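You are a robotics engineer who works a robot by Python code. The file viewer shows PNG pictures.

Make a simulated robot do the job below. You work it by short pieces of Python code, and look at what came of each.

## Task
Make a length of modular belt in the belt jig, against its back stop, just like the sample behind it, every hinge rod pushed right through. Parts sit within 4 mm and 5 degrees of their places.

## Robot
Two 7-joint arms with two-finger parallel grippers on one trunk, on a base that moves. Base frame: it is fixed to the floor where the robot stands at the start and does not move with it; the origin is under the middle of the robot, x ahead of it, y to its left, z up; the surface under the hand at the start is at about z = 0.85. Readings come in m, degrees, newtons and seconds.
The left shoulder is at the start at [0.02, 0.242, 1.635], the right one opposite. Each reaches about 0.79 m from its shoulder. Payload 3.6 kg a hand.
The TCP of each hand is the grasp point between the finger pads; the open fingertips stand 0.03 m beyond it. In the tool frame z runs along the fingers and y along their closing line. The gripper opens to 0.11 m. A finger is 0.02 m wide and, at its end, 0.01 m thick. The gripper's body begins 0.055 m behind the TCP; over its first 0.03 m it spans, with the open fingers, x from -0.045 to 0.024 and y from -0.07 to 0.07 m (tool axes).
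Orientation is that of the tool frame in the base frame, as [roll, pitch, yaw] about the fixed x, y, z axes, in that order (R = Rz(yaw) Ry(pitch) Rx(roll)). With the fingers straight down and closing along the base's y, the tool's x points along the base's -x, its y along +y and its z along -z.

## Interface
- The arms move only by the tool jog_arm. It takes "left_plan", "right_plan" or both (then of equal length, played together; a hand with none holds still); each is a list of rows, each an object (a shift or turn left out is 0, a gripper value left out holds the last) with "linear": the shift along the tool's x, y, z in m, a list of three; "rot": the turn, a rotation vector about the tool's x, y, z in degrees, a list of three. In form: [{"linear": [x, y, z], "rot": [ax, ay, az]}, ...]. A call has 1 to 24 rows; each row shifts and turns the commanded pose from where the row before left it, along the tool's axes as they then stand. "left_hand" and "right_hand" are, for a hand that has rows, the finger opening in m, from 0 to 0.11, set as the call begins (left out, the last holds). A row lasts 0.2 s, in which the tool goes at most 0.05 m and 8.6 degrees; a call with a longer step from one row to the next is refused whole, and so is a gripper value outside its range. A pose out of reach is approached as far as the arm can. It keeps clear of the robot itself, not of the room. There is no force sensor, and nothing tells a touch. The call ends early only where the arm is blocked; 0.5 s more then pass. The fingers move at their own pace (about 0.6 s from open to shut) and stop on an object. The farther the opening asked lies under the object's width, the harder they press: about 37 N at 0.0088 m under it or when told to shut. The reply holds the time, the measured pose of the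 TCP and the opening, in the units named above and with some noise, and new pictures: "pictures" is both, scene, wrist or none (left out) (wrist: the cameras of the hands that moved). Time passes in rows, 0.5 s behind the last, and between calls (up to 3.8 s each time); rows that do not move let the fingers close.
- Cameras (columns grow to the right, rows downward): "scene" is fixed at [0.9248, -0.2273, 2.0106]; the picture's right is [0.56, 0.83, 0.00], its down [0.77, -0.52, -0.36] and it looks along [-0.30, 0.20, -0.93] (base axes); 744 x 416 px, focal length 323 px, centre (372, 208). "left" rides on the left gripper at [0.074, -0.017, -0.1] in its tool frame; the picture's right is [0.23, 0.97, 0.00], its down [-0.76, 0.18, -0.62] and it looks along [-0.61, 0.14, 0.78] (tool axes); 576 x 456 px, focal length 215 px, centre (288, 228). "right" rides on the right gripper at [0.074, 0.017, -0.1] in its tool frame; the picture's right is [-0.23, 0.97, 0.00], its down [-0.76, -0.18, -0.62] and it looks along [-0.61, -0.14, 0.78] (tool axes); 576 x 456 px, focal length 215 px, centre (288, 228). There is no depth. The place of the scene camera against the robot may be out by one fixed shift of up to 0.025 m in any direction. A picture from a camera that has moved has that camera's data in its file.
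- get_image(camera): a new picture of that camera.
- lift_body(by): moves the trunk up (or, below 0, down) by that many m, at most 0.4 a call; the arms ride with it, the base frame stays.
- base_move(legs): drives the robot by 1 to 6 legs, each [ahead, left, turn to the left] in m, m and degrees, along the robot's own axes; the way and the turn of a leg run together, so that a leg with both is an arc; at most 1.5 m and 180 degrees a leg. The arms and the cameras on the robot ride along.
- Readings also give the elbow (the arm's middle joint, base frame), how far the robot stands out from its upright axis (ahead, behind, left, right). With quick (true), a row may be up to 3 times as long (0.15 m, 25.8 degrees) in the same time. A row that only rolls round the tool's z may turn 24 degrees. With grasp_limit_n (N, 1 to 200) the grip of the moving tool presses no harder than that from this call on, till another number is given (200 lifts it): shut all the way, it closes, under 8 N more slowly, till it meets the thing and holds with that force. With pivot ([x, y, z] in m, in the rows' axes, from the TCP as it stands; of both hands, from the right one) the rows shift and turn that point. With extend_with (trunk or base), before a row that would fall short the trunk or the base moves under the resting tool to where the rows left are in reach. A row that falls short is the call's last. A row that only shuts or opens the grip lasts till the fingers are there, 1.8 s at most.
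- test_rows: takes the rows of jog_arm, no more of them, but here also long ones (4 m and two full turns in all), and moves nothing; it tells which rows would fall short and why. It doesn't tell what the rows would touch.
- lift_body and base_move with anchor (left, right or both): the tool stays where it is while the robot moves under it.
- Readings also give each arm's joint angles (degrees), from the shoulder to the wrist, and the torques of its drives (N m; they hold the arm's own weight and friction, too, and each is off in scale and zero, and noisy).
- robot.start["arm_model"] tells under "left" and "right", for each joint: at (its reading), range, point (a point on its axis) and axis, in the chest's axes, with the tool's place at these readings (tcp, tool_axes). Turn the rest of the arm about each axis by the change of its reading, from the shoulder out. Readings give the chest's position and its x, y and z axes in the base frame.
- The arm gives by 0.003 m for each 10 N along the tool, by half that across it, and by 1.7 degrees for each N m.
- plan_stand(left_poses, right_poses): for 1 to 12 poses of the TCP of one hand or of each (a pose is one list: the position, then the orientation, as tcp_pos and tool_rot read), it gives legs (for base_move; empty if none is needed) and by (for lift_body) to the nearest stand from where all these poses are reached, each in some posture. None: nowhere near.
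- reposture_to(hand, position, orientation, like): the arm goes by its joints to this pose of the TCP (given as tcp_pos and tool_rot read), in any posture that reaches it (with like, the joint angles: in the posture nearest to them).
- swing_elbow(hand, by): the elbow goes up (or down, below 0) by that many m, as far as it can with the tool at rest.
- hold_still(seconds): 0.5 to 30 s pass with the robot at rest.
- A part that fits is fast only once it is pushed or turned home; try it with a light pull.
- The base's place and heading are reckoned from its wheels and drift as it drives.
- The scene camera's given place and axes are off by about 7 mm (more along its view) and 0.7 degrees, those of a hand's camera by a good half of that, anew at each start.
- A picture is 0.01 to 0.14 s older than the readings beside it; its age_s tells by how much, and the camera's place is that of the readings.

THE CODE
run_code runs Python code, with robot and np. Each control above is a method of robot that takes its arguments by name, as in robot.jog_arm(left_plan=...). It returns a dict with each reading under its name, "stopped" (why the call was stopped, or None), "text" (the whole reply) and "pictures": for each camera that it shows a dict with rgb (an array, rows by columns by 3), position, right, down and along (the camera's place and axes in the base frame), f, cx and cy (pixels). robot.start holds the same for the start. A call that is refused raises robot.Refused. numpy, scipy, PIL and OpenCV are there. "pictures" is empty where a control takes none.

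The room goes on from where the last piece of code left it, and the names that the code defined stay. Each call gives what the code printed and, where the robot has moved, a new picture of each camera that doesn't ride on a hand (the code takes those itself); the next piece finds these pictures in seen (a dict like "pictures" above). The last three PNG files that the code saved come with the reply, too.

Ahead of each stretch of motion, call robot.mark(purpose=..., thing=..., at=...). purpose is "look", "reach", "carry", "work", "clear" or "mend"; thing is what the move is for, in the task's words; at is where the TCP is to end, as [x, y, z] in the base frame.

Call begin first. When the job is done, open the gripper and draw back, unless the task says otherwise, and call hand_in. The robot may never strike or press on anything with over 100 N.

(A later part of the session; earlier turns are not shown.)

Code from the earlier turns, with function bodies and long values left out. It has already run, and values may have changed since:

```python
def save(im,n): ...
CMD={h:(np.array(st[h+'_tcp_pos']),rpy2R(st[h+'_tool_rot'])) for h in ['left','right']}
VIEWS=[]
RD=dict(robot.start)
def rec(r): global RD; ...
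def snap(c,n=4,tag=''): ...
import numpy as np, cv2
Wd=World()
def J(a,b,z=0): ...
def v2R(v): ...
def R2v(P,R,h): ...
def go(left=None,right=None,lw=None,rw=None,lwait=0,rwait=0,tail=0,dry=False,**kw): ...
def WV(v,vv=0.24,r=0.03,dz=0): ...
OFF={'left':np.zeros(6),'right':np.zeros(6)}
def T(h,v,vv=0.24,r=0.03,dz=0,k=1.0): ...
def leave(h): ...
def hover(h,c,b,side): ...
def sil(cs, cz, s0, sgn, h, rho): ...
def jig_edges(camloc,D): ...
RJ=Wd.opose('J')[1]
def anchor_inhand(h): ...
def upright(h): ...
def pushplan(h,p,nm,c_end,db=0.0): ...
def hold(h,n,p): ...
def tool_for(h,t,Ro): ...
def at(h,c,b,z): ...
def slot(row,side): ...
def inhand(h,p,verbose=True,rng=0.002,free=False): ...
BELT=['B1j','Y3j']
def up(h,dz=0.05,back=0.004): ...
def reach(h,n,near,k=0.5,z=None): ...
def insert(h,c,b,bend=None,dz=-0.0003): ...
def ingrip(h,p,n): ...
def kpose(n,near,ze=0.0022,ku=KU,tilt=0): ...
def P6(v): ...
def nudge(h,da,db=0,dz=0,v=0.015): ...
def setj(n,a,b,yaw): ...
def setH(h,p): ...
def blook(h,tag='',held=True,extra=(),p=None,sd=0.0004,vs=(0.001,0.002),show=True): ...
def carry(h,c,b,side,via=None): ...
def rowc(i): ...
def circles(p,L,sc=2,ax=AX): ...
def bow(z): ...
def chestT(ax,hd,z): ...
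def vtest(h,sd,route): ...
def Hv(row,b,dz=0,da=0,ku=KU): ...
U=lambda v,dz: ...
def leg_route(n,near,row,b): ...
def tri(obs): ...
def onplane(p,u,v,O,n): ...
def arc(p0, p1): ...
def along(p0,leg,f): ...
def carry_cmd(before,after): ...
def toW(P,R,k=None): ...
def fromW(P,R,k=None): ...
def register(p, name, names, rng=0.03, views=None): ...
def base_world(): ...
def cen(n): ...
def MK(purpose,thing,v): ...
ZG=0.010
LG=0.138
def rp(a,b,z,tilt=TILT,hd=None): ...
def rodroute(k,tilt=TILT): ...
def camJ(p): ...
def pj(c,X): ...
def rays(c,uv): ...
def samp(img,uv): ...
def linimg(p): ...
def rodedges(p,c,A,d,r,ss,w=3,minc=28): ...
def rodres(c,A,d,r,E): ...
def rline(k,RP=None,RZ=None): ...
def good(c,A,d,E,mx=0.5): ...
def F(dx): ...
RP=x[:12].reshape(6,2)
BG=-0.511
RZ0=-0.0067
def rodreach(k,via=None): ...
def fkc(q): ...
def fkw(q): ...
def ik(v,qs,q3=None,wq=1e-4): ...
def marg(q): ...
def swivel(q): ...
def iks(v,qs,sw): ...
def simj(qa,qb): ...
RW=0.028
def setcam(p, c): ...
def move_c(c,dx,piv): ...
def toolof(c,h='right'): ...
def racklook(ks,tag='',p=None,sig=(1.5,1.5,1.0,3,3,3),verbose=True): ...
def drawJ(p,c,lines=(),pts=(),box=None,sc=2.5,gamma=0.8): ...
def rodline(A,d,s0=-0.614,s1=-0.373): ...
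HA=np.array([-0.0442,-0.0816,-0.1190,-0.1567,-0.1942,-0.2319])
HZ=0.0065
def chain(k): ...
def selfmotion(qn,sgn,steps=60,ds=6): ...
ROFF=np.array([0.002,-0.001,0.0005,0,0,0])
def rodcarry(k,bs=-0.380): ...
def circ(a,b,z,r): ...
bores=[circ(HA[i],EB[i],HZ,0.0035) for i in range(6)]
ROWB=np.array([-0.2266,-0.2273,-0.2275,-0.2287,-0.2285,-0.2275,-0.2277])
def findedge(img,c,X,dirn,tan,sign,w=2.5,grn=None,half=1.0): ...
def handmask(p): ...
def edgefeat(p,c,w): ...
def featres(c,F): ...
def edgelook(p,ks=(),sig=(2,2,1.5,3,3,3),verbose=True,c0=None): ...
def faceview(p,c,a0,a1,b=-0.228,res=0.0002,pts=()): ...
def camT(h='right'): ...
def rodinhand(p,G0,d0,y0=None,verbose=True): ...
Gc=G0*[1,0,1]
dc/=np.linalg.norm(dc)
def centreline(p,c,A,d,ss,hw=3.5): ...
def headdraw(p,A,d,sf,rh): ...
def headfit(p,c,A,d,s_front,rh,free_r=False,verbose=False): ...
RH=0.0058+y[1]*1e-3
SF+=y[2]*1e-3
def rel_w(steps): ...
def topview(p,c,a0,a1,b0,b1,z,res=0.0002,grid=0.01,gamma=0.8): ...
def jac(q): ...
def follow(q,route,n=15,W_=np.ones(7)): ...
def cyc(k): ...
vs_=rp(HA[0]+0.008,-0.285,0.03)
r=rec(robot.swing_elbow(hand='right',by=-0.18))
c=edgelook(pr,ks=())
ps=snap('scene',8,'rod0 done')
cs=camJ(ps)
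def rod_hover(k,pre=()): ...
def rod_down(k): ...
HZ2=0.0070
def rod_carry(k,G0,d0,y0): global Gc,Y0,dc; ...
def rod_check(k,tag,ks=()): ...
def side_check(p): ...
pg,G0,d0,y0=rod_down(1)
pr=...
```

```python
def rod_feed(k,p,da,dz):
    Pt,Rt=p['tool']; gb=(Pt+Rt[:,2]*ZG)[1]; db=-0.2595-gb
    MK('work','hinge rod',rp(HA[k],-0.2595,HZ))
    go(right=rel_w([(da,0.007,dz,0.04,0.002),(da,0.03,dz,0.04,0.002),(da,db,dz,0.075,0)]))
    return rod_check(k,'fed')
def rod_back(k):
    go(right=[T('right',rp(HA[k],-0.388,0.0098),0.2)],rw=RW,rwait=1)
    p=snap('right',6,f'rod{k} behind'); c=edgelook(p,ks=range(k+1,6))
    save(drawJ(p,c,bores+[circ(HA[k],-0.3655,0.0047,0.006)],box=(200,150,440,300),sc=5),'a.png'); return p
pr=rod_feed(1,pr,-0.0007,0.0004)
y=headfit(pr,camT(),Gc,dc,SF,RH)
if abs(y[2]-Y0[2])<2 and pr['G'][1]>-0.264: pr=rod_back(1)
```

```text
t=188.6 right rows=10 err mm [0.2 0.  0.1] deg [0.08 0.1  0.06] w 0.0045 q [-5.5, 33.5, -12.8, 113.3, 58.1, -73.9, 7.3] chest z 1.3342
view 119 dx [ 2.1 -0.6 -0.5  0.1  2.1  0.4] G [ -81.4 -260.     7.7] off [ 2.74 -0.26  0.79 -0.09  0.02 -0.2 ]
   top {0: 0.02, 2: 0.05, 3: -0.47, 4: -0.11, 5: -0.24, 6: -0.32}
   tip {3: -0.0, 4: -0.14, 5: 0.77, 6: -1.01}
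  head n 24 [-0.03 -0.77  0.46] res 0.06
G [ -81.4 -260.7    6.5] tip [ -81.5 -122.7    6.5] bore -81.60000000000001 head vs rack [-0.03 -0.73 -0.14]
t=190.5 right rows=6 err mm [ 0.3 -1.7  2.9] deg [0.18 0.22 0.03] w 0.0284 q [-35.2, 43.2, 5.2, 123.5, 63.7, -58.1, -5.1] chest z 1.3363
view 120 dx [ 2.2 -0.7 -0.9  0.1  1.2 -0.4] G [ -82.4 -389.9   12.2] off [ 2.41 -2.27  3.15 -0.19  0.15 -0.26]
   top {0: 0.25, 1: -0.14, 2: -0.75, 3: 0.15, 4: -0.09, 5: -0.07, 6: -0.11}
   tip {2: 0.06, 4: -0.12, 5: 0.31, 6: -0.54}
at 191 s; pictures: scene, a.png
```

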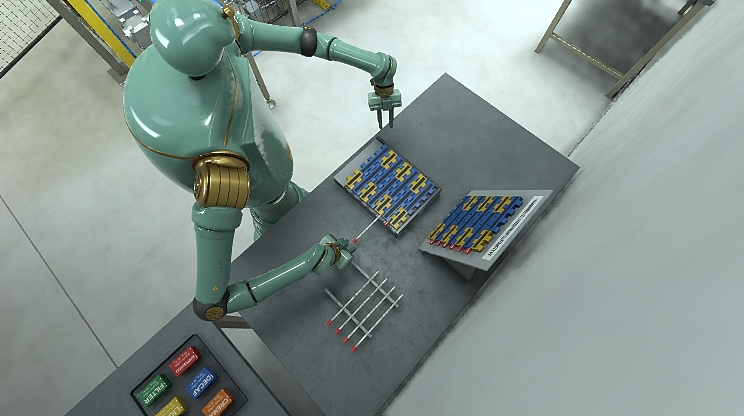

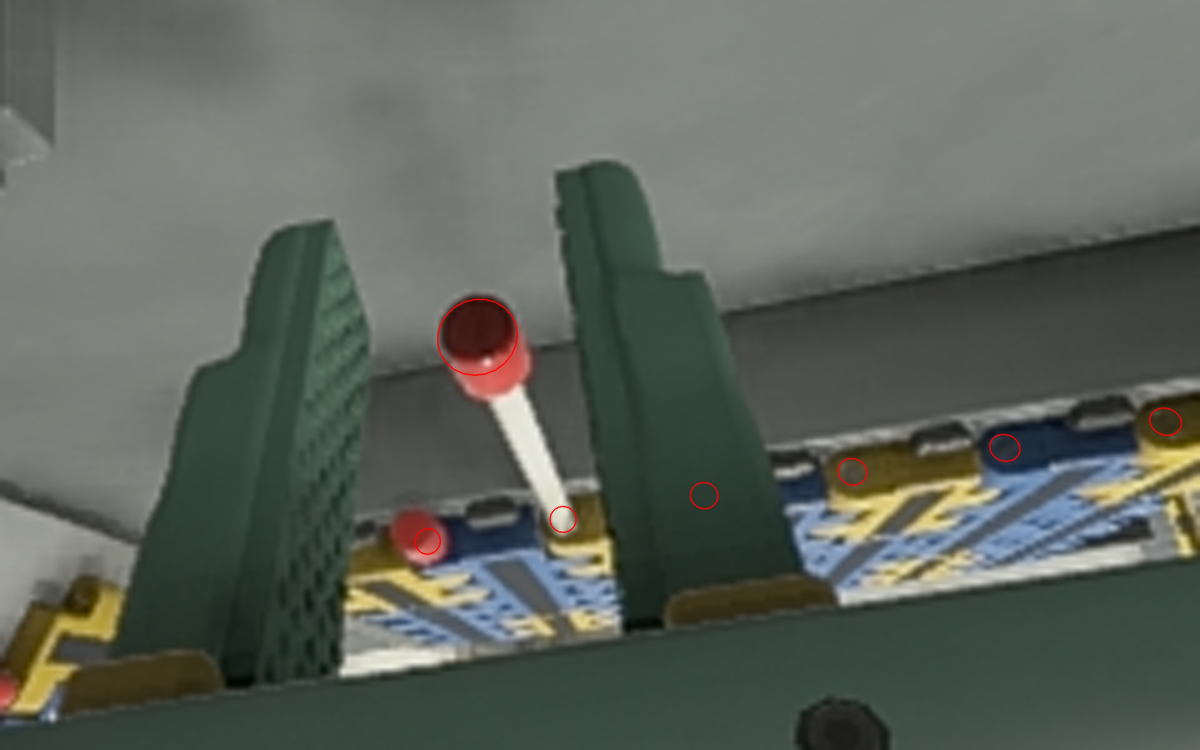

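```python
def rod_push(k,offfed,bend=-0.2570):
    offb=OFF['right'].copy()
    MK('work','hinge rod',rp(HA[k],-0.259,0.0095))
    w=[WV(rp(HA[k]-0.0003,-0.379,0.009)-(offb+offfed)/2,0.035,0.002),WV(rp(HA[k],-0.272,0.0098)-offfed,0.08,0.002),WV(rp(HA[k],bend,0.0098)-offfed,0.025)]
    go(right=w,rw=0.0,rwait=1)
    p=snap('right',6,f'rod{k} home'); edgelook(p,ks=())
    ps=snap('scene',8,'home'); ps['stand']=VIEWS[0]['stand']
    save(topview(ps,camJ(ps),-0.27,0.02,-0.30,-0.16,0.0065,res=0.0003),'b.png'); return p
def offof(p):
    Pt,Rt=p['tool']; return R2v(J(*Pt),RJ@Rt,'right')-R2v(*p['cmd'],'right')
print(np.round(offof(VIEWS[119])*[1000,1000,1000,1,1,1],2))
pr=rod_push(1,offof(VIEWS[119]))
```

```text
[ 2.74 -0.26  0.79 -0.09  0.02 -0.2 ]
t=193.5 right rows=12 err mm [ 0.9 -1.4 -0.4] deg [-0.06  0.34 -0.06] w 0.0 q [-5.1, 33.2, -13.0, 113.4, 58.0, -74.5, 7.8] chest z 1.3348
view 121 dx [ 0.9 -0.5 -2.  -0.1  3.5  0.3] G [ -82.5 -257.8    8.9] off [ 2.11 -1.27 -0.14 -0.2  -0.06 -0.56]
   top {0: 0.56, 1: -0.65, 2: -0.93, 3: -0.24, 4: 0.03, 5: -0.2, 6: -0.31}
   tip {3: -0.05, 4: -0.08, 5: 0.55, 6: -0.94}
at 193 s; pictures: scene, b.png
```

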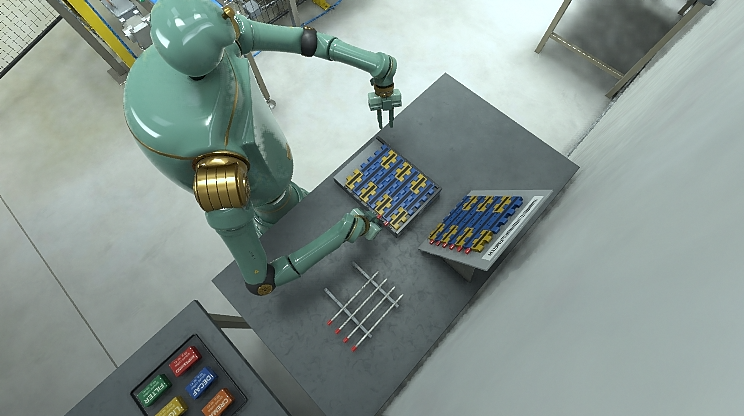

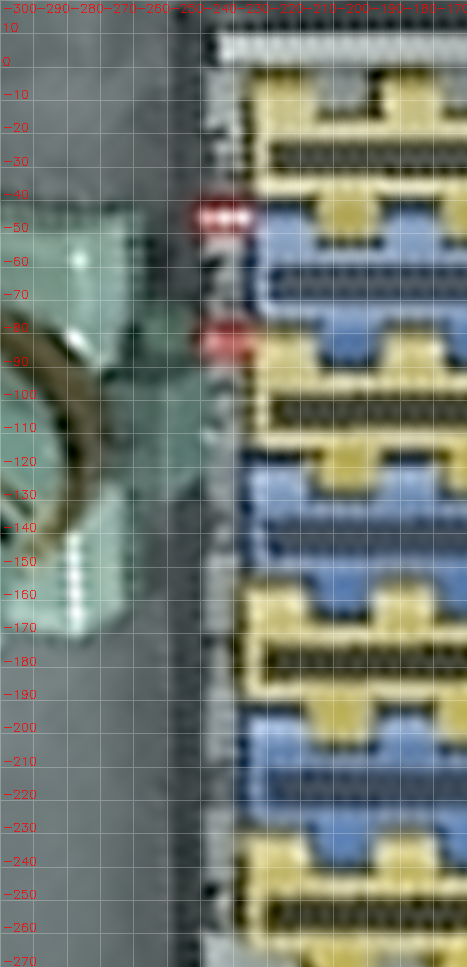

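```python
def rod_next(k):
    pre=rel_w([(0,-0.010,0.003,0.1,0.005),(0.02,-0.06,0.032,0.22,0.03)])
    p=rod_hover(k,pre)
    if p is None: return None
    G=p['tool'][0]+p['tool'][1][:,2]*ZG
    if abs(G[0]-RP[k,0])>0.005: print('large offset'); return None
    pg,G0,d0,y0=rod_down(k)
    if abs(G0[1])>0.002 or y0 is None: print('off centre'); save(drawJ(pg,pg['cj'],[rodline(*rline(j)) for j in range(k,6)]),'a.png'); return None
    p=rod_carry(k,G0,d0,y0)
    if p is None: return None
    save(faceview(p,p['cj'],-0.27,-0.01,res=0.00018,pts=[p['tip'][[0,2]]]),'a.png'); save(side_check(p),'b.png'); return p
pr=rod_next(2)
```

```text
t=195.6 right rows=9 err mm [-0.5  0.1  2.6] deg [-0.04  0.16  0.01] w 0.0278 q [-43.5, 47.1, 29.6, 100.8, 102.7, -62.5, -43.3] chest z 1.336
view 123 {2: 106, 3: 27, 4: 37, 5: 48} res 0.09 dx [ 1.2  0.   0.1 -2.6 -2.6 -0.5] G [  49.1 -507.3   19. ] off [-0.31  2.07  4.05  0.07 -0.07  0.05]
t=196.7 right rows=3 err mm [-1.7 -0.9  2.8] deg [-0.09  0.11 -0.04] w 0.0278 q [-39.6, 45.5, 25.8, 95.4, 102.3, -61.4, -48.1] chest z 1.336
view 124 {2: 108, 3: 7, 4: 30, 5: 48} res 0.07 dx [ 1.2 -0.  -0.9 -1.9 -1.8  1.8] G [  51.2 -513.5   -9. ] off [ 0.76 -0.25  1.8   0.06 -0.21  0.07]
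rod in tool [-3.34  0.53  9.46] [-0.8392 -0.0014  0.5438]
  head n 26 [-0.02 -0.1  -0.24] res 0.04
t=199.5 right rows=11 err mm [-1.8 -2.5  0.4] deg [-0.04  0.16 -0.09] w 0.0045 q [-34.9, 31.5, 5.0, 127.3, 58.8, -66.5, -5.7] chest z 1.334
view 125 dx [ 2.3 -1.5 -0.9 -0.5  1.7 -0.4] G [-120.4 -381.3    7.4] off [ 0.99 -2.59  0.95 -0.24 -0.06 -0.26]
   top {0: 0.02, 2: -0.24, 3: 0.17, 4: -0.03, 5: -0.08, 6: -0.16}
   tip {4: -0.0, 5: 0.29, 6: -0.43}
  head n 26 [-0.09  0.11 -0.15] res 0.04
G [-120.4 -378.8    9.7] tip [-120.1 -240.8    9.7] bore -119.0 head vs rack [-0.06  0.21  0.09]
scene [-0.6 -0.5 -0.2 -0.3  0.  -0.3 -0.2] [ 0.97 -0.   -0.25]
view 127 n 138 res 0.21 vn [ 4.8  0.2 -0.3] [-0.27  0.13 -0.16] off [ 8.65 -5.66 -4.94 -0.27 -0.16  0.69]
left [0.4 0.8 0.5 0.3 0.1 0.5 0.1 0.6] [ 0.53 -0.    0.85]
at 200 s; pictures: scene, a.png, b.png
```

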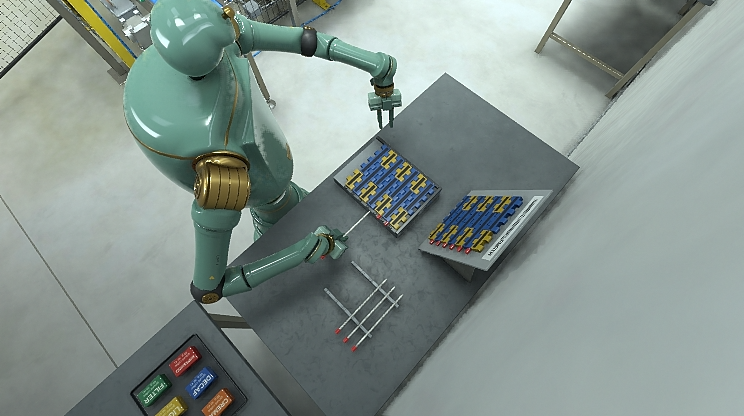

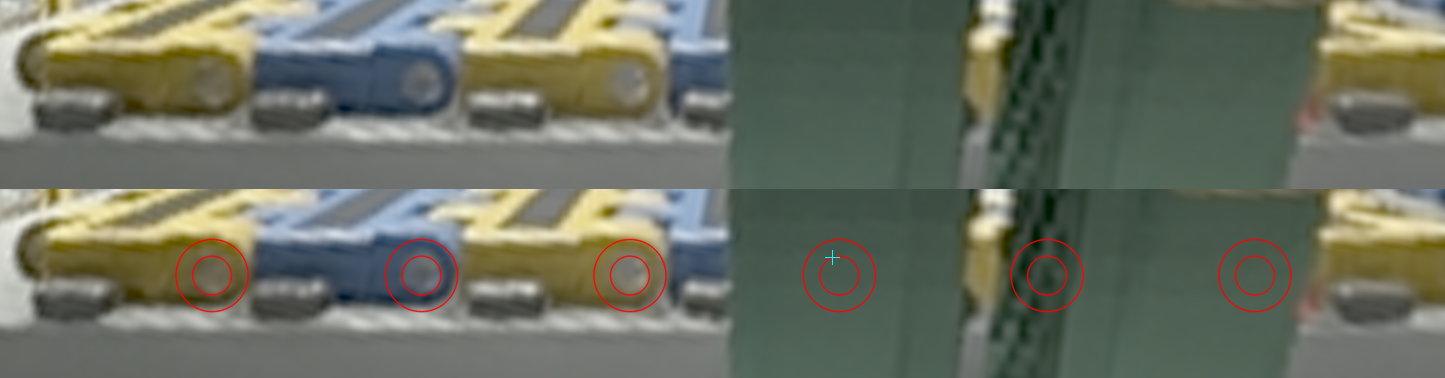

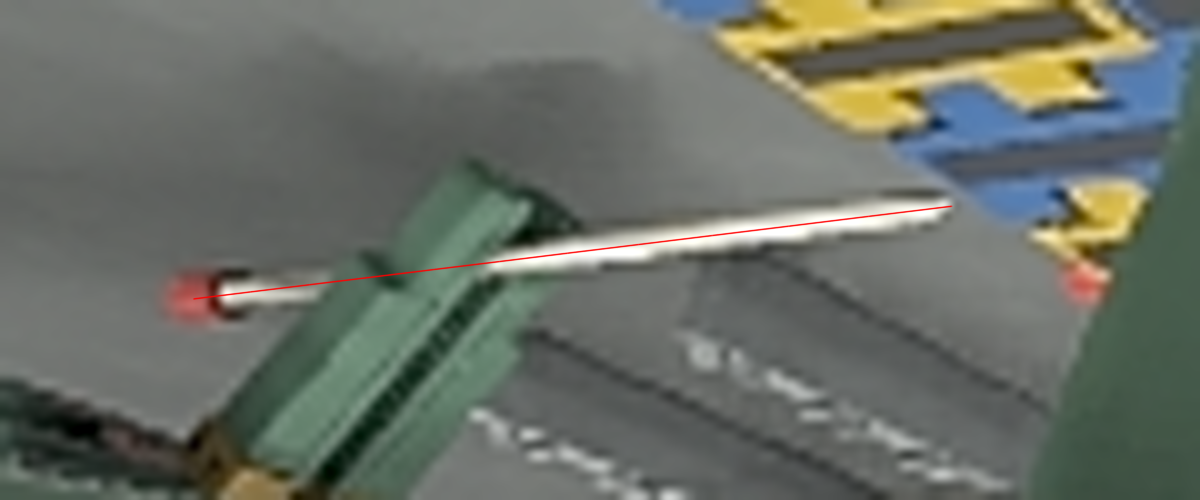

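```python
def rod_feed_back(k,p,da,dz):
    global OFFED
    q=rod_feed(k,p,da,dz); OFFED=OFF['right'].copy()
    y=headfit(q,camT(),Gc,dc,SF,RH)
    if y is not None and abs(y[2]-Y0[2])<2 and (q['tool'][0]+q['tool'][1][:,2]*ZG)[1]>-0.264: return rod_back(k)
    print('NOT going back'); save(drawJ(q,q['cj'],bores),'a.png'); return q
pr=rod_feed_back(2,pr,0.0012,-0.0024)
```

```text
t=202.1 right rows=11 err mm [ 0.2 -0.1  0.1] deg [-0.31  0.01  0.16] w 0.0044 q [-9.3, 23.4, -9.7, 116.8, 53.2, -80.4, 5.5] chest z 1.3339
view 128 dx [0.7 0.6 0.1 0.1 3.3 1.5] G [-118.5 -256.1    4.4] off [ 0.96  0.91  0.35  0.18 -0.28 -0.4 ]
   top {0: -0.02, 1: -0.26, 3: -0.23, 4: -0.14, 5: -0.25, 6: -0.31}
   tip {2: -0.24, 4: 0.18, 5: 0.24, 6: -1.65}
  head n 26 [-0.41 -0.67 -0.09] res 0.05
G [-118.5 -253.6    6.7] tip [-119.4 -115.6    6.1] bore -119.0 head vs rack [-0.38 -0.57  0.15]
t=204.0 right rows=6 err mm [-1.5 -1.7  0.2] deg [ 0.03 -0.08  0.23] w 0.0284 q [-37.5, 31.7, 6.8, 128.3, 59.0, -64.8, -7.3] chest z 1.334
view 129 dx [ 1.2  1.4 -0.4 -0.7  1.7 -0.2] G [-119.7 -388.7   10.2] off [ 0.42  0.03  0.74  0.17 -0.09  0.01]
   top {1: 0.2, 2: -0.19, 3: -0.64, 4: 0.15, 5: -0.03, 6: -0.13}
   tip {2: -0.43, 3: 0.12, 5: 0.26, 6: -0.27}
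at 204 s; pictures: scene, a.png
```

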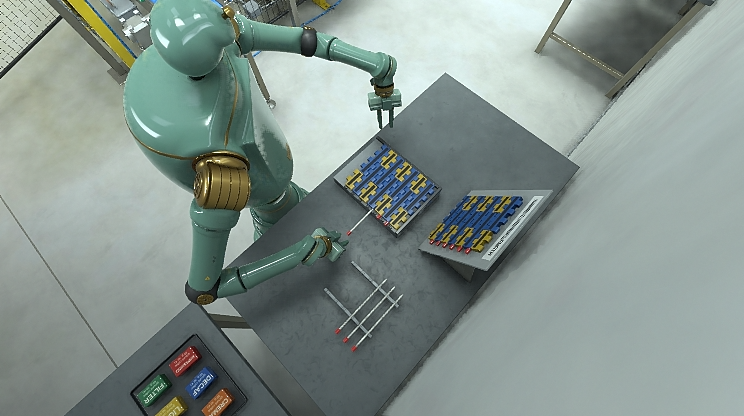

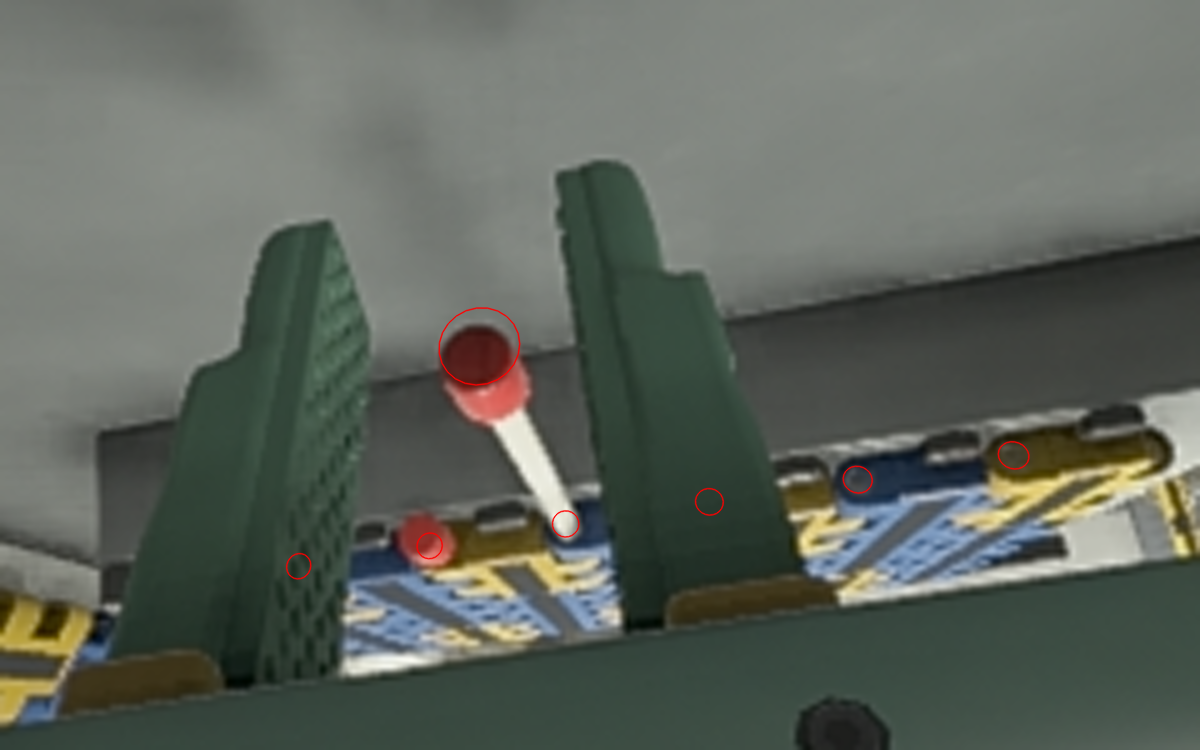

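```python
def rod_feed(k,p,da,dz):
    Pt,Rt=p['tool']; gb=(Pt+Rt[:,2]*ZG)[1]; db=-0.2615-gb
    MK('work','hinge rod',rp(HA[k],-0.2615,HZ))
    go(right=rel_w([(da,0.007,dz,0.04,0.002),(da,0.03,dz,0.04,0.002),(da,db,dz,0.075,0)]))
    return rod_check(k,'fed')
def rod_feed_back(k,p,da,dz):
    global OFFED
    q=rod_feed(k,p,da,dz); OFFED=OFF['right'].copy()
    y=headfit(q,camT(),Gc,dc,SF,RH)
    if y is not None and abs(y[2]-Y0[2])<2 and q['G'][1]>-0.2665: return rod_back(k,q['G'][1]-0.1053-0.0166-0.0055)
    print('NOT going back'); save(drawJ(q,q['cj'],bores),'a.png'); return q
def rod_back(k,bb=-0.388):
    go(right=[T('right',rp(HA[k],bb,0.0095),0.2)],rw=RW,rwait=1)
    p=snap('right',6,f'rod{k} behind'); c=edgelook(p,ks=range(k+1,6))
    save(drawJ(p,c,bores+[circ(HA[k],bb+0.0221,0.0047,0.006)],box=(200,150,440,300),sc=5),'a.png'); return p
pr=rod_push(2,OFFED)
```

```text
t=207.0 right rows=12 err mm [ 1.3 -0.4 -2.2] deg [-0.04 -0.18  0.07] w 0.0 q [-9.8, 23.1, -9.3, 117.7, 52.3, -80.4, 5.8] chest z 1.3343
view 130 dx [ 1.9 -1.5  0.7  0.3  2.1  0.5] G [-117.6 -258.5    8.4] off [ 2.63 -0.23 -1.05  0.05 -0.14 -0.12]
   top {0: 0.42, 1: -0.21, 2: -0.91, 3: -0.45, 4: -0.28, 5: -0.11, 6: -0.18}
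   tip {2: -0.64, 4: -0.06, 5: 0.29, 6: -0.42}
at 207 s; pictures: scene, b.png
```

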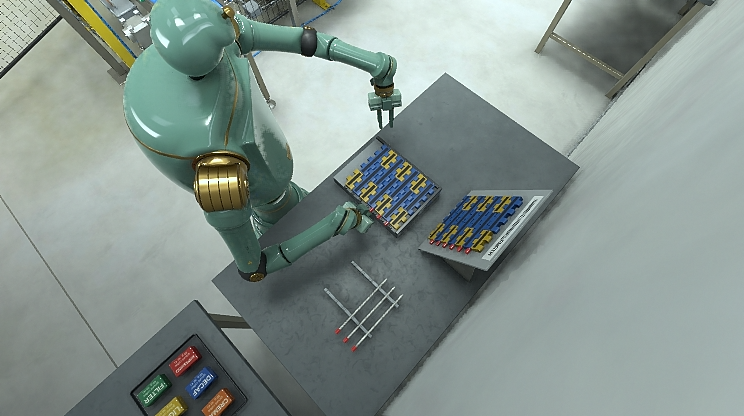

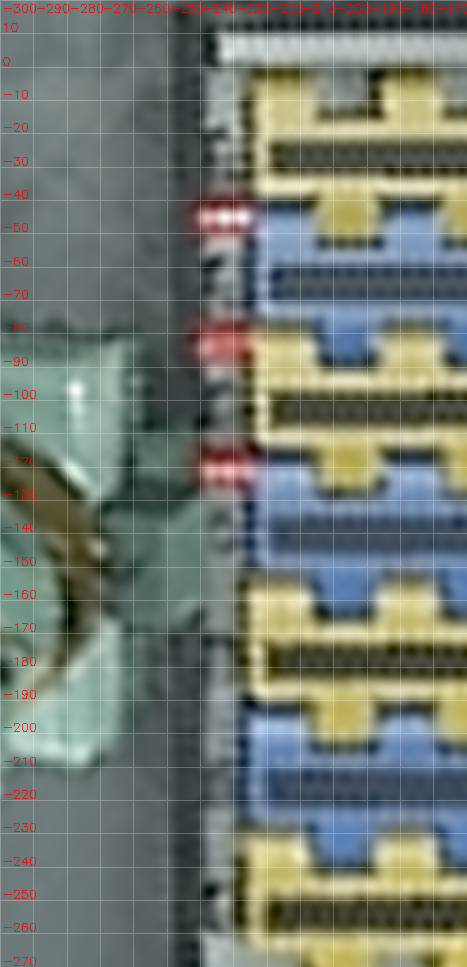

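```python
ROWB[:5]=[-0.2266,-0.2264,-0.2258,-0.2264,-0.2274]; NDONE=3
_edgefeat=edgefeat
def edgefeat(p,c,w):
    F=_edgefeat(p,c,w); out=[]
    heads=[pj(c,np.array([HA[i],b_,HZ]))[0] for i in range(NDONE) for b_ in (-0.228,-0.235,-0.242)]
    for f in F:
        sc=c[2]/pj(c,f[2])[1]
        if heads and min(np.linalg.norm(f[4]-h_) for h_ in heads)<0.0062*sc+2.5: continue
        out.append(f)
    return out
pr=rod_next(3)
```

```text
t=209.2 right rows=9 err mm [ 1.6 -0.5  0.6] deg [ 0.18  0.13 -0.04] w 0.0281 q [-32.2, 45.4, 30.3, 90.9, 104.9, -73.4, -45.2] chest z 1.3339
view 132 {3: 106, 4: 32, 5: 43} res 0.08 dx [ 0.8 -0.1 -0.1  0.9 -0.6  1.7] G [  90.2 -510.7   16.3] off [ 3.63 -0.48  1.25  0.01  0.12  0.01]
t=210.2 right rows=3 err mm [ 1.5 -1.8 -1.9] deg [ 0.2   0.12 -0.14] w 0.0281 q [-29.5, 43.6, 27.6, 87.3, 103.1, -72.0, -48.6] chest z 1.334
view 133 {3: 108, 4: 10, 5: 31} res 0.1 dx [ 0.7 -0.  -1.5 -0.4 -2.8  1.8] G [  88.  -512.1   -8.3] off [ 3.43 -1.66 -0.34 -0.03  0.08  0.03]
rod in tool [-1.8  -0.45  9.27] [-0.8383 -0.0002  0.5453]
  head n 26 [-0.08 -0.22 -0.41] res 0.04
t=213.2 right rows=12 err mm [ 0.6 -1.1 -1.6] deg [-0.04  0.16 -0.19] w 0.0047 q [-37.0, 18.9, 6.1, 130.8, 55.0, -72.7, -10.7] chest z 1.3354
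view 134 dx [ 1.2 -0.1  0.8  0.5  1.6 -0.6] G [-157.6 -379.4    6. ] off [ 1.   -0.56 -0.5  -0.38 -0.09 -0.28]
   top {0: -0.05, 1: -0.03, 4: 0.11, 5: -0.07, 6: -0.17}
   tip {5: 0.1, 6: -0.06}
  head n 26 [-0.02  0.33 -0.46] res 0.04
G [-157.6 -378.3    7.6] tip [-157.  -240.3    7.3] bore -156.70000000000002 head vs rack [ 0.06  0.55 -0.05]
scene [ 0.3  0.1  0.1 -0.1  0.   0.2  0.1] [ 0.96 -0.   -0.28]
view 136 n 140 res 0.22 vn [ 5.  -0.  -0.3] [-0.26  0.13 -0.18] off [ 8.69 -5.91 -4.99 -0.29 -0.15  0.67]
left [1.3 1.  1.1 1.3 1.2 1.2 1.4 1.2] [ 0.59 -0.    0.81]
at 213 s; pictures: scene, a.png, b.png
```

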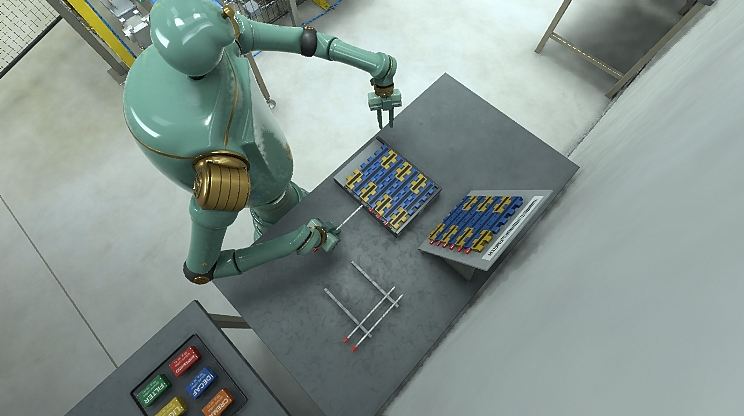

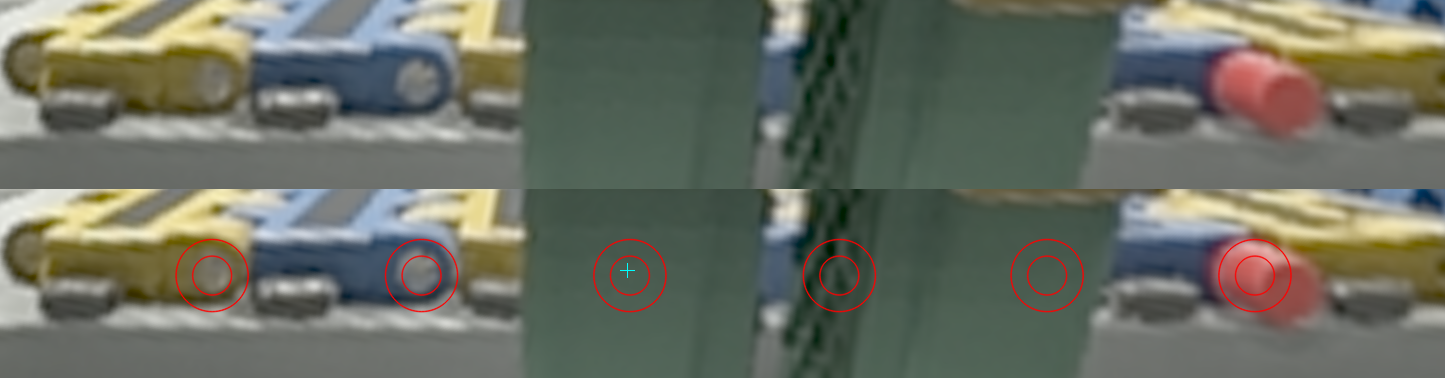

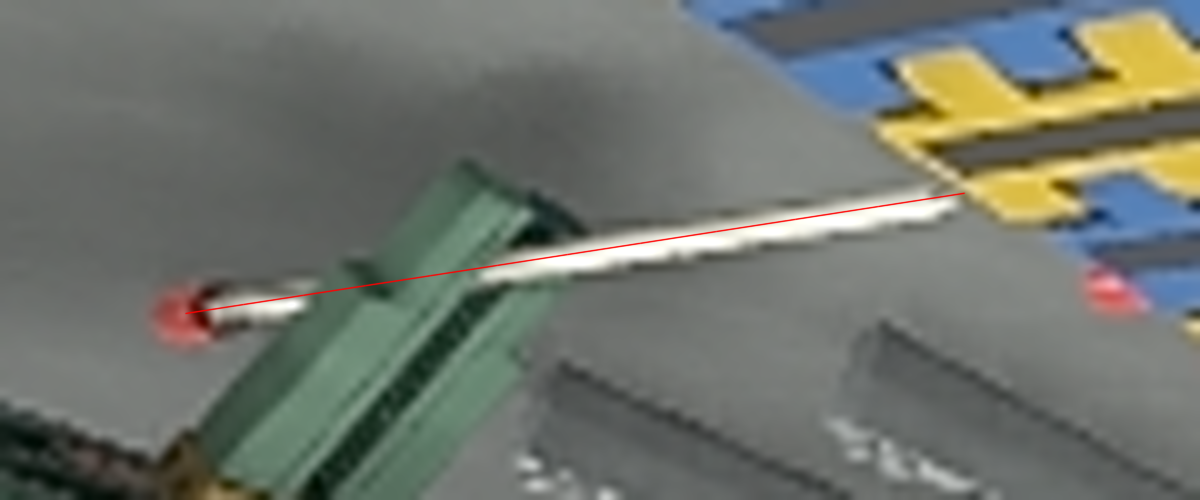

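```python
pr=rod_feed_back(3,pr,0.0,-0.0004)
```

```text
t=215.6 right rows=10 err mm [ 0.2 -2.4  0.6] deg [-0.21  0.04 -0.14] w 0.0047 q [-14.8, 10.6, -5.5, 121.7, 47.4, -86.6, 0.5] chest z 1.3341
view 137 dx [ 1.7  0.  -0.1  0.1 -0.5  0. ] G [-157.  -262.1    6.8] off [ 1.69 -0.98  0.71 -0.4  -0.08 -0.17]
   top {0: -0.25, 1: 0.04, 2: 0.12, 4: -0.7, 5: -0.22, 6: -0.27}
   tip {5: 0.01, 6: 0.0}
  head n 26 [-0.14  0.19 -0.48] res 0.03
G [-157.  -261.     8.4] tip [-156.2 -123.     8.1] bore -156.70000000000002 head vs rack [-0.07  0.41 -0.07]
t=217.6 right rows=6 err mm [ 2.1  1.3 -2. ] deg [0.2  0.11 0.14] w 0.0277 q [-38.4, 19.5, 7.5, 131.4, 56.4, -72.1, -12.2] chest z 1.3345
view 138 dx [ 2.5 -0.4  1.   0.6  0.9 -0.7] G [-154.3 -387.5    8.7] off [ 3.84  0.39 -0.1  -0.05  0.08 -0.09]
   top {0: -0.16, 2: 0.3, 3: -0.0, 4: -0.67, 5: 0.19, 6: -0.17}
   tip {4: 0.1, 6: -0.05}
at 218 s; pictures: scene, a.png
```

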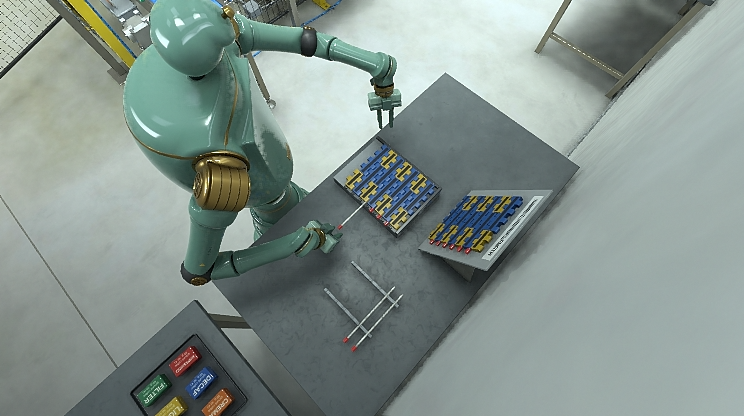

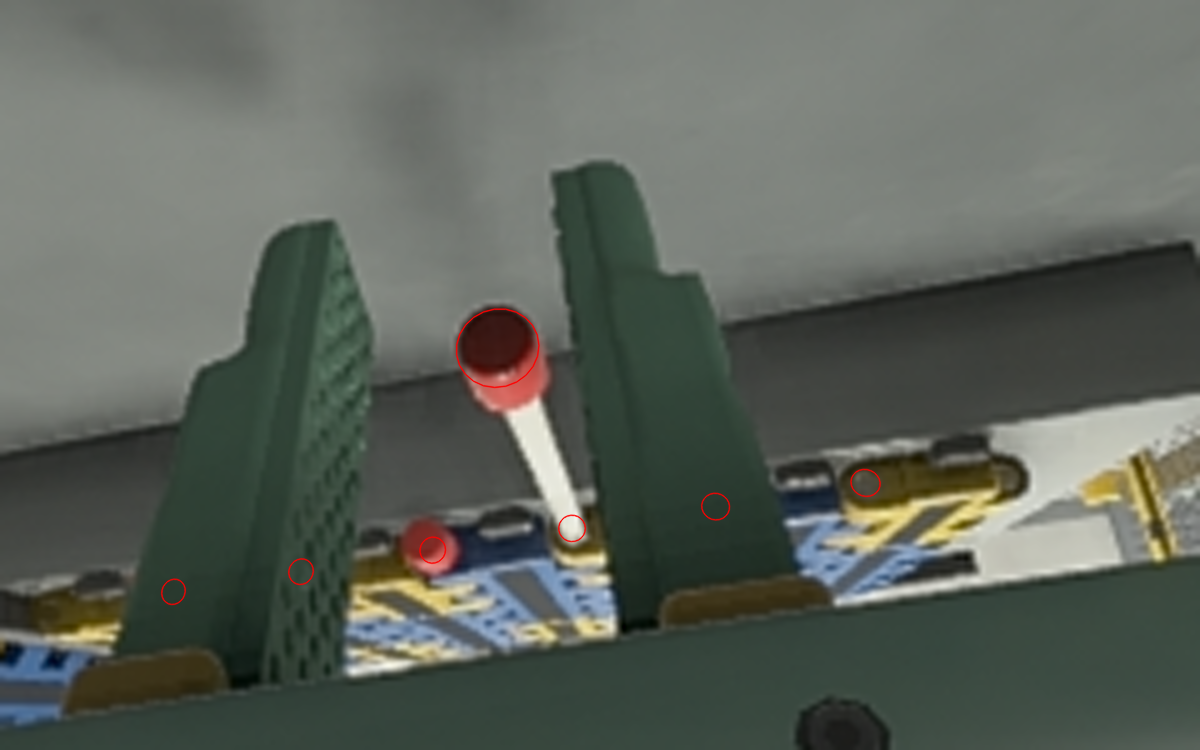

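```python
pr=rod_push(3,OFFED)
```

```text
t=220.7 right rows=12 err mm [ 0.8 -2.8 -1. ] deg [0.01 0.06 0.04] w 0.0002 q [-14.0, 11.0, -6.1, 121.5, 47.4, -86.7, 0.8] chest z 1.3341
view 139 dx [ 2.5 -0.3 -0.2  0.1  1.7 -0.6] G [-156.  -258.2    9.3] off [ 2.63 -2.01  0.17 -0.    0.01 -0.04]
   top {0: -0.15, 1: -0.15, 2: 0.29, 4: -1.38, 5: -0.18, 6: -0.21}
   tip {5: 0.02, 6: -0.01}
at 221 s; pictures: scene, b.png
```

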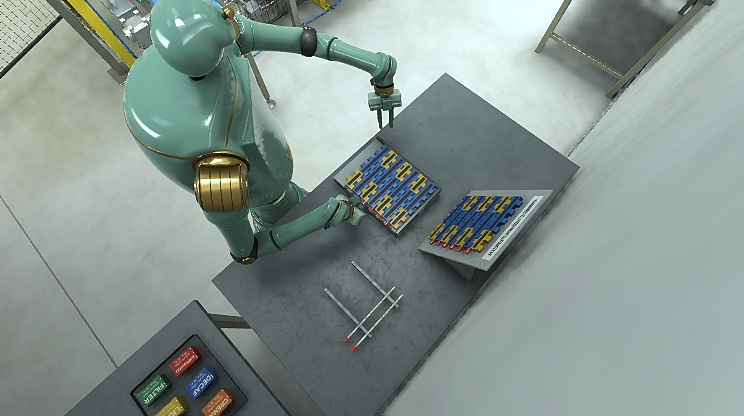

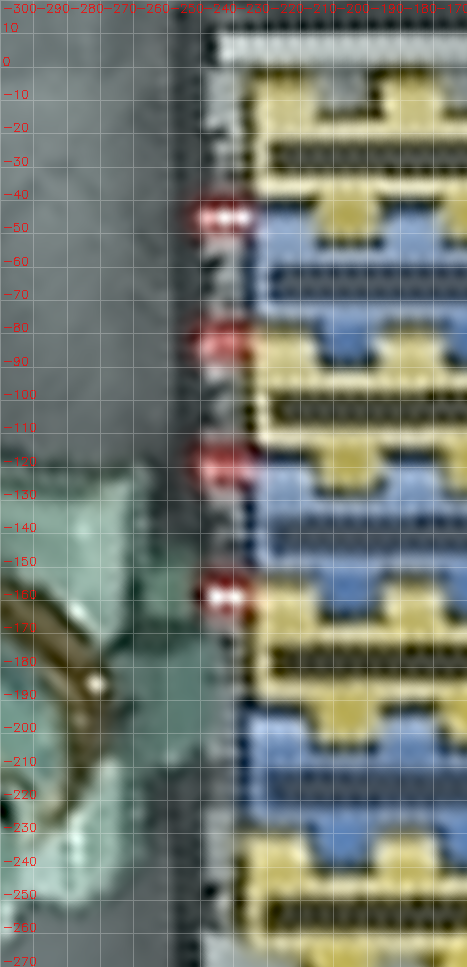

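```python
ROWB[4]=-0.2255; ROWB[5]=-0.2270; NDONE=4
Cc=np.array(RD['chest position']); Rc=np.array(RD['chest axes']).T; q=np.array(RD['right_joint angles'])
for k in (4,5):
    Q=follow(q,cyc(k),n=6); q=Q[-1]; print(k,'marg',round(min(marg(x) for x in Q)),'elb',[np.round(fkw(x)[2][3],2).tolist() for x in Q[3:7]])
pr=rod_next(4)
```

```text
4 marg 9 elb [[-0.36, -0.73, 0.19], [-0.34, -0.62, 0.14], [-0.36, -0.74, 0.2], [-0.34, -0.61, 0.14]]
5 marg 4 elb [[-0.44, -0.68, 0.2], [-0.43, -0.58, 0.16], [-0.44, -0.69, 0.21], [-0.43, -0.58, 0.16]]
t=223.5 right rows=11 err mm [ 1.   0.8 -0.1] deg [ 0.27  0.15 -0.04] w 0.0282 q [-19.1, 42.0, 32.8, 81.2, 103.1, -86.2, -46.0] chest z 1.3345
view 141 {4: 108, 5: 32} res 0.11 dx [ 0.8 -0.  -0.3 -0.5 -2.5  0.2] G [ 127.4 -509.7   15.7] off [ 2.72  0.3   0.7  -0.02  0.22  0.09]
t=224.4 right rows=3 err mm [-0.3 -0.2 -1.2] deg [-0.22  0.13  0.1 ] w 0.0282 q [-17.3, 40.5, 31.0, 77.8, 100.7, -84.5, -49.3] chest z 1.3345
view 142 {4: 108, 5: 11} res 0.1 dx [ 1.4 -0.   0.  -2.9 -3.2 -0.6] G [ 124.9 -510.2   -8. ] off [ 1.08  0.79 -0.49 -0.09 -0.39  0.03]
rod in tool [-0.03 -1.49  8.53] [-0.8436 -0.0019  0.537 ]
  head n 26 [0.02 0.06 0.73] res 0.04
t=227.8 right rows=14 err mm [ 0.7  0.1 -1.3] deg [ 0.12 -0.06 -0.15] w 0.0042 q [-39.3, 3.0, 8.2, 134.0, 51.8, -79.1, -20.1] chest z 1.3339
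view 143 dx [ 1.6  0.1  0.1  0.1  2.2 -0.8] G [-192.8 -378.2    6.2] off [ 2.94  1.07 -0.35 -0.18  0.1  -0.01]
   top {0: -0.08, 1: 0.12, 2: -0.11, 5: 0.25, 6: -0.19}
   tip {6: 0.03}
  head n 26 [-0.1   0.    0.81] res 0.05
G [-192.8 -379.     7.4] tip [-192.4 -241.     8.9] bore -194.20000000000002 head vs rack [-0.13 -0.05  0.08]
scene [-0.3 -0.4 -0.6 -0.9 -0.3 -0.7 -0.8] [ 0.95  0.   -0.31]
view 145 n 141 res 0.21 vn [ 4.9 -0.1 -0.2] [-0.24  0.14 -0.17] off [ 8.64 -5.99 -4.82 -0.3  -0.16  0.65]
left [0.6 0.6 1.  0.6 0.5 0.5 0.6 0.8] [ 0.64 -0.01  0.77]
at 228 s; pictures: scene, a.png, b.png
```

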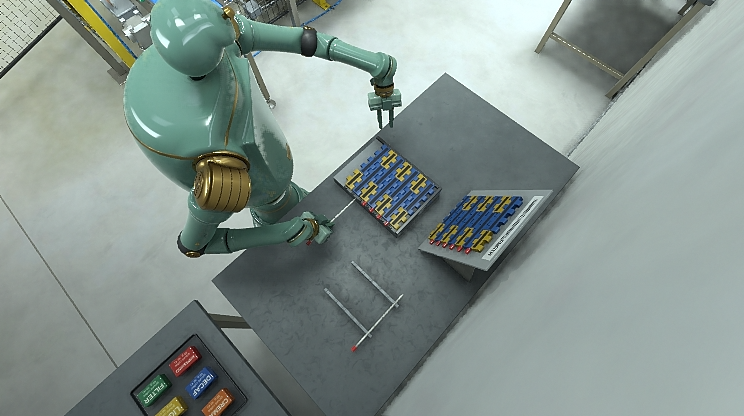

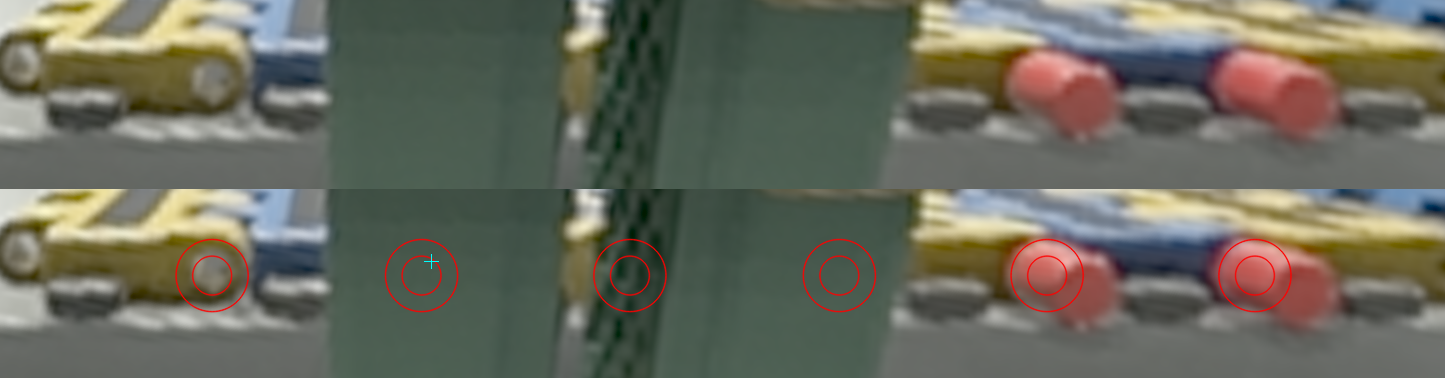

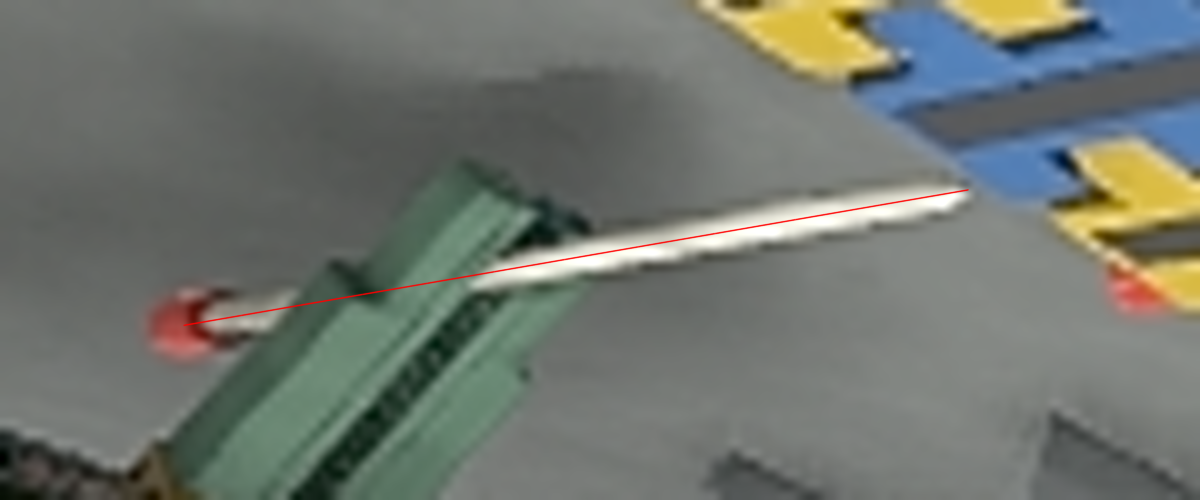

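```python
def rod_feed(k,p,da,dz,dt=0):
    Pt,Rt=p['tool']; gb=(Pt+Rt[:,2]*ZG)[1]; db=-0.2615-gb
    MK('work','hinge rod',rp(HA[k],-0.2615,HZ))
    w=rel_w([(da,0.006,dz,0.035,0.002),(da,0.03,dz,0.04,0.002),(da,db,dz,0.075,0)])
    for x_ in w: x_[0][4]+=dt
    t_=go(right=w,dry=True)
    if 'short' in t_: raise RuntimeError(t_)
    go(right=w)
    return rod_check(k,'fed')
def rod_feed_back(k,p,da,dz,dt=0):
    global OFFED
    q=rod_feed(k,p,da,dz,dt); OFFED=OFF['right'].copy()
    y=headfit(q,camT(),Gc,dc,SF,RH)
    if y is not None and abs(y[2]-Y0[2])<2 and q['G'][1]>-0.2665: return rod_back(k,q['G'][1]-0.1053-0.0166-0.0055)
    print('NOT going back'); save(drawJ(q,q['cj'],bores),'a.png'); return q
print(np.degrees((RJ.T@v2R(rp(0,0,0,32.4))@dc)[2]),np.degrees((RJ.T@v2R(rp(0,0,0,33))@dc)[2]))
pr=rod_feed_back(4,pr,-0.0013,-0.0005,-0.55)
```

```text
-0.07712597507703561 0.5228667440344728
t=230.2 right rows=10 err mm [-0.5 -0.  -0.5] deg [-0.13 -0.12 -0.15] w 0.0042 q [-19.4, -1.8, -4.2, 124.5, 40.0, -89.3, -6.4] chest z 1.3344
view 146 dx [ 1.5  0.1  0.1  0.1  1.1 -0.4] G [-195.4 -262.3    6.2] off [ 1.81  0.09  0.24 -0.14 -0.19  0.03]
   top {0: -0.31, 1: -0.05, 2: 0.11, 3: -0.07, 5: 0.17, 6: -0.43}
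   tip {6: 0.02}
  head n 26 [-0.17 -0.18  0.87] res 0.05
G [-195.4 -263.1    7.4] tip [-195.  -125.1    6.9] bore -194.20000000000002 head vs rack [-0.19 -0.24  0.14]
t=232.1 right rows=6 err mm [ 1.4 -0.9 -0.4] deg [-0.14 -0.23 -0.36] w 0.0286 q [-42.0, 8.3, 7.3, 135.1, 51.8, -75.2, -17.3] chest z 1.334
view 147 dx [-0.   0.1  0.4  0.3  2.3 -0.3] G [-194.8 -390.7    9.6] off [ 1.22 -0.23  0.34 -0.38 -0.25 -0.02]
   top {0: -0.05, 1: -0.08, 3: 0.13, 4: 0.06, 5: -0.45, 6: 0.07}
   tip {}
at 232 s; pictures: scene, a.png
```

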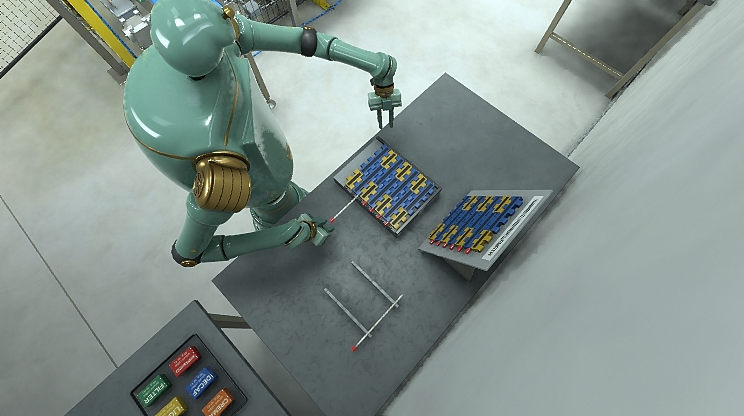

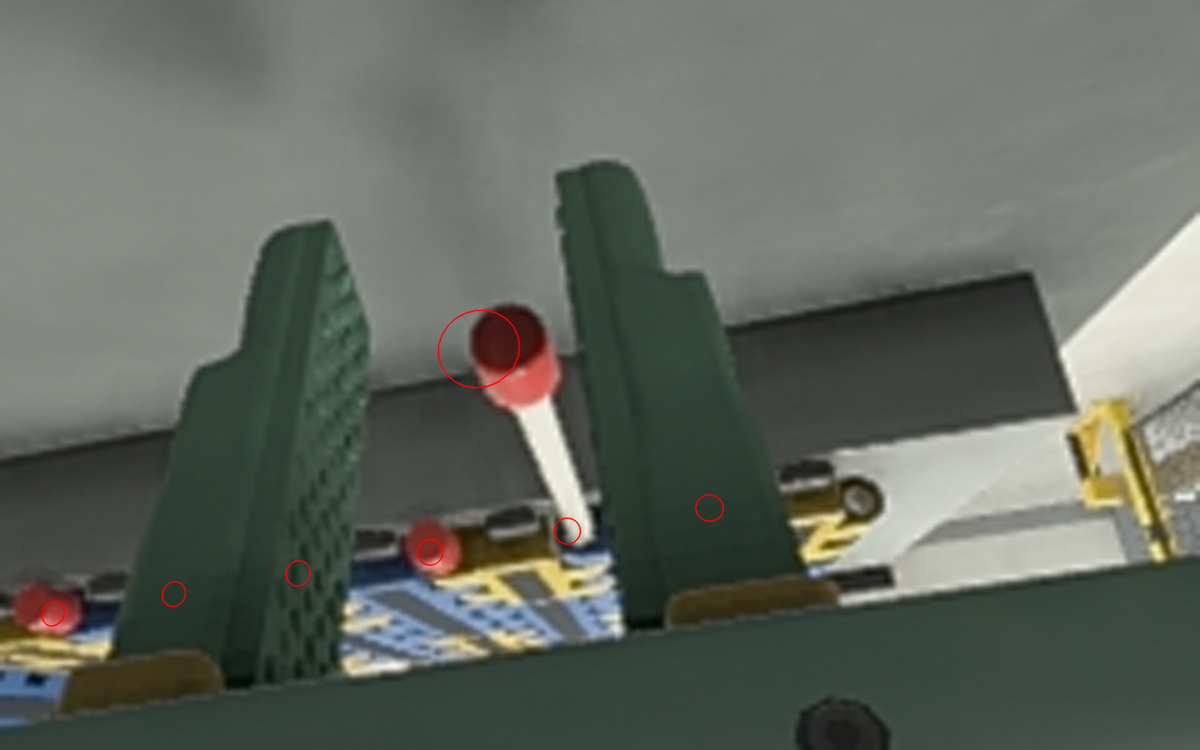

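```python
ps=snap('scene',8,'rod4 half'); ps['stand']=VIEWS[0]['stand']; cs=camJ(ps)
o,n=centreline(ps,cs,np.array([HA[4],0,0.0058]),np.array([0,1.,0]),np.arange(-0.335,-0.24,0.012),2); print('scene',np.round(o,1),np.round(n,2))
save(topview(ps,cs,-0.30,-0.10,-0.42,0.02,0.0065,res=0.0003),'b.png')
pl=snap('left',4,'chk'); blook('left',held=False,p=pl,vs=(0.003,0.004),show=True)
o,n=centreline(pl,camJ(pl),np.array([HA[4],0,0.0058]),np.array([0,1.,0]),np.arange(-0.335,-0.24,0.012)); print('left',np.round(o,1),np.round(n,2))
save(Wd.draw(pl,BELT,box=(100,100,340,280),sc=5),'a.png')
```

```text
scene [-1.6 -1.6 -1.8 -1.8 -1.8 -2.  -1.4 -1.8] [ 0.95 -0.   -0.31]
view 149 n 140 res 0.21 vn [ 5.  -0.2 -0.4] [-0.26  0.11 -0.2 ] off [ 8.69 -6.07 -5.07 -0.32 -0.12  0.67]
  B1j [-25.7, -75.5, 0.0]; B4j [-62.9, -152.4, -0.2]; B2j [-100.1, -76.0, 0.4]; Y2j [-137.9, -38.9, 0.0]; B5j [-137.3, -153.3, 0.1]; B6j [-175.2, -75.4, -0.2]; Y5j [-175.0, -191.1, 0.2]; Y6j [-212.5, -39.0, -0.1]; B7j [-212.7, -152.1, -0.2]; B3j [-250.0, -76.5, -0.2]; Y7j [-250.4, -191.0, 0.1]
left [-1.5 -1.4 -1.1 -0.8 -0.5 -0.2 -0.1  0.1] [ 0.66 -0.    0.75]
at 232 s; pictures: b.png, a.png
```

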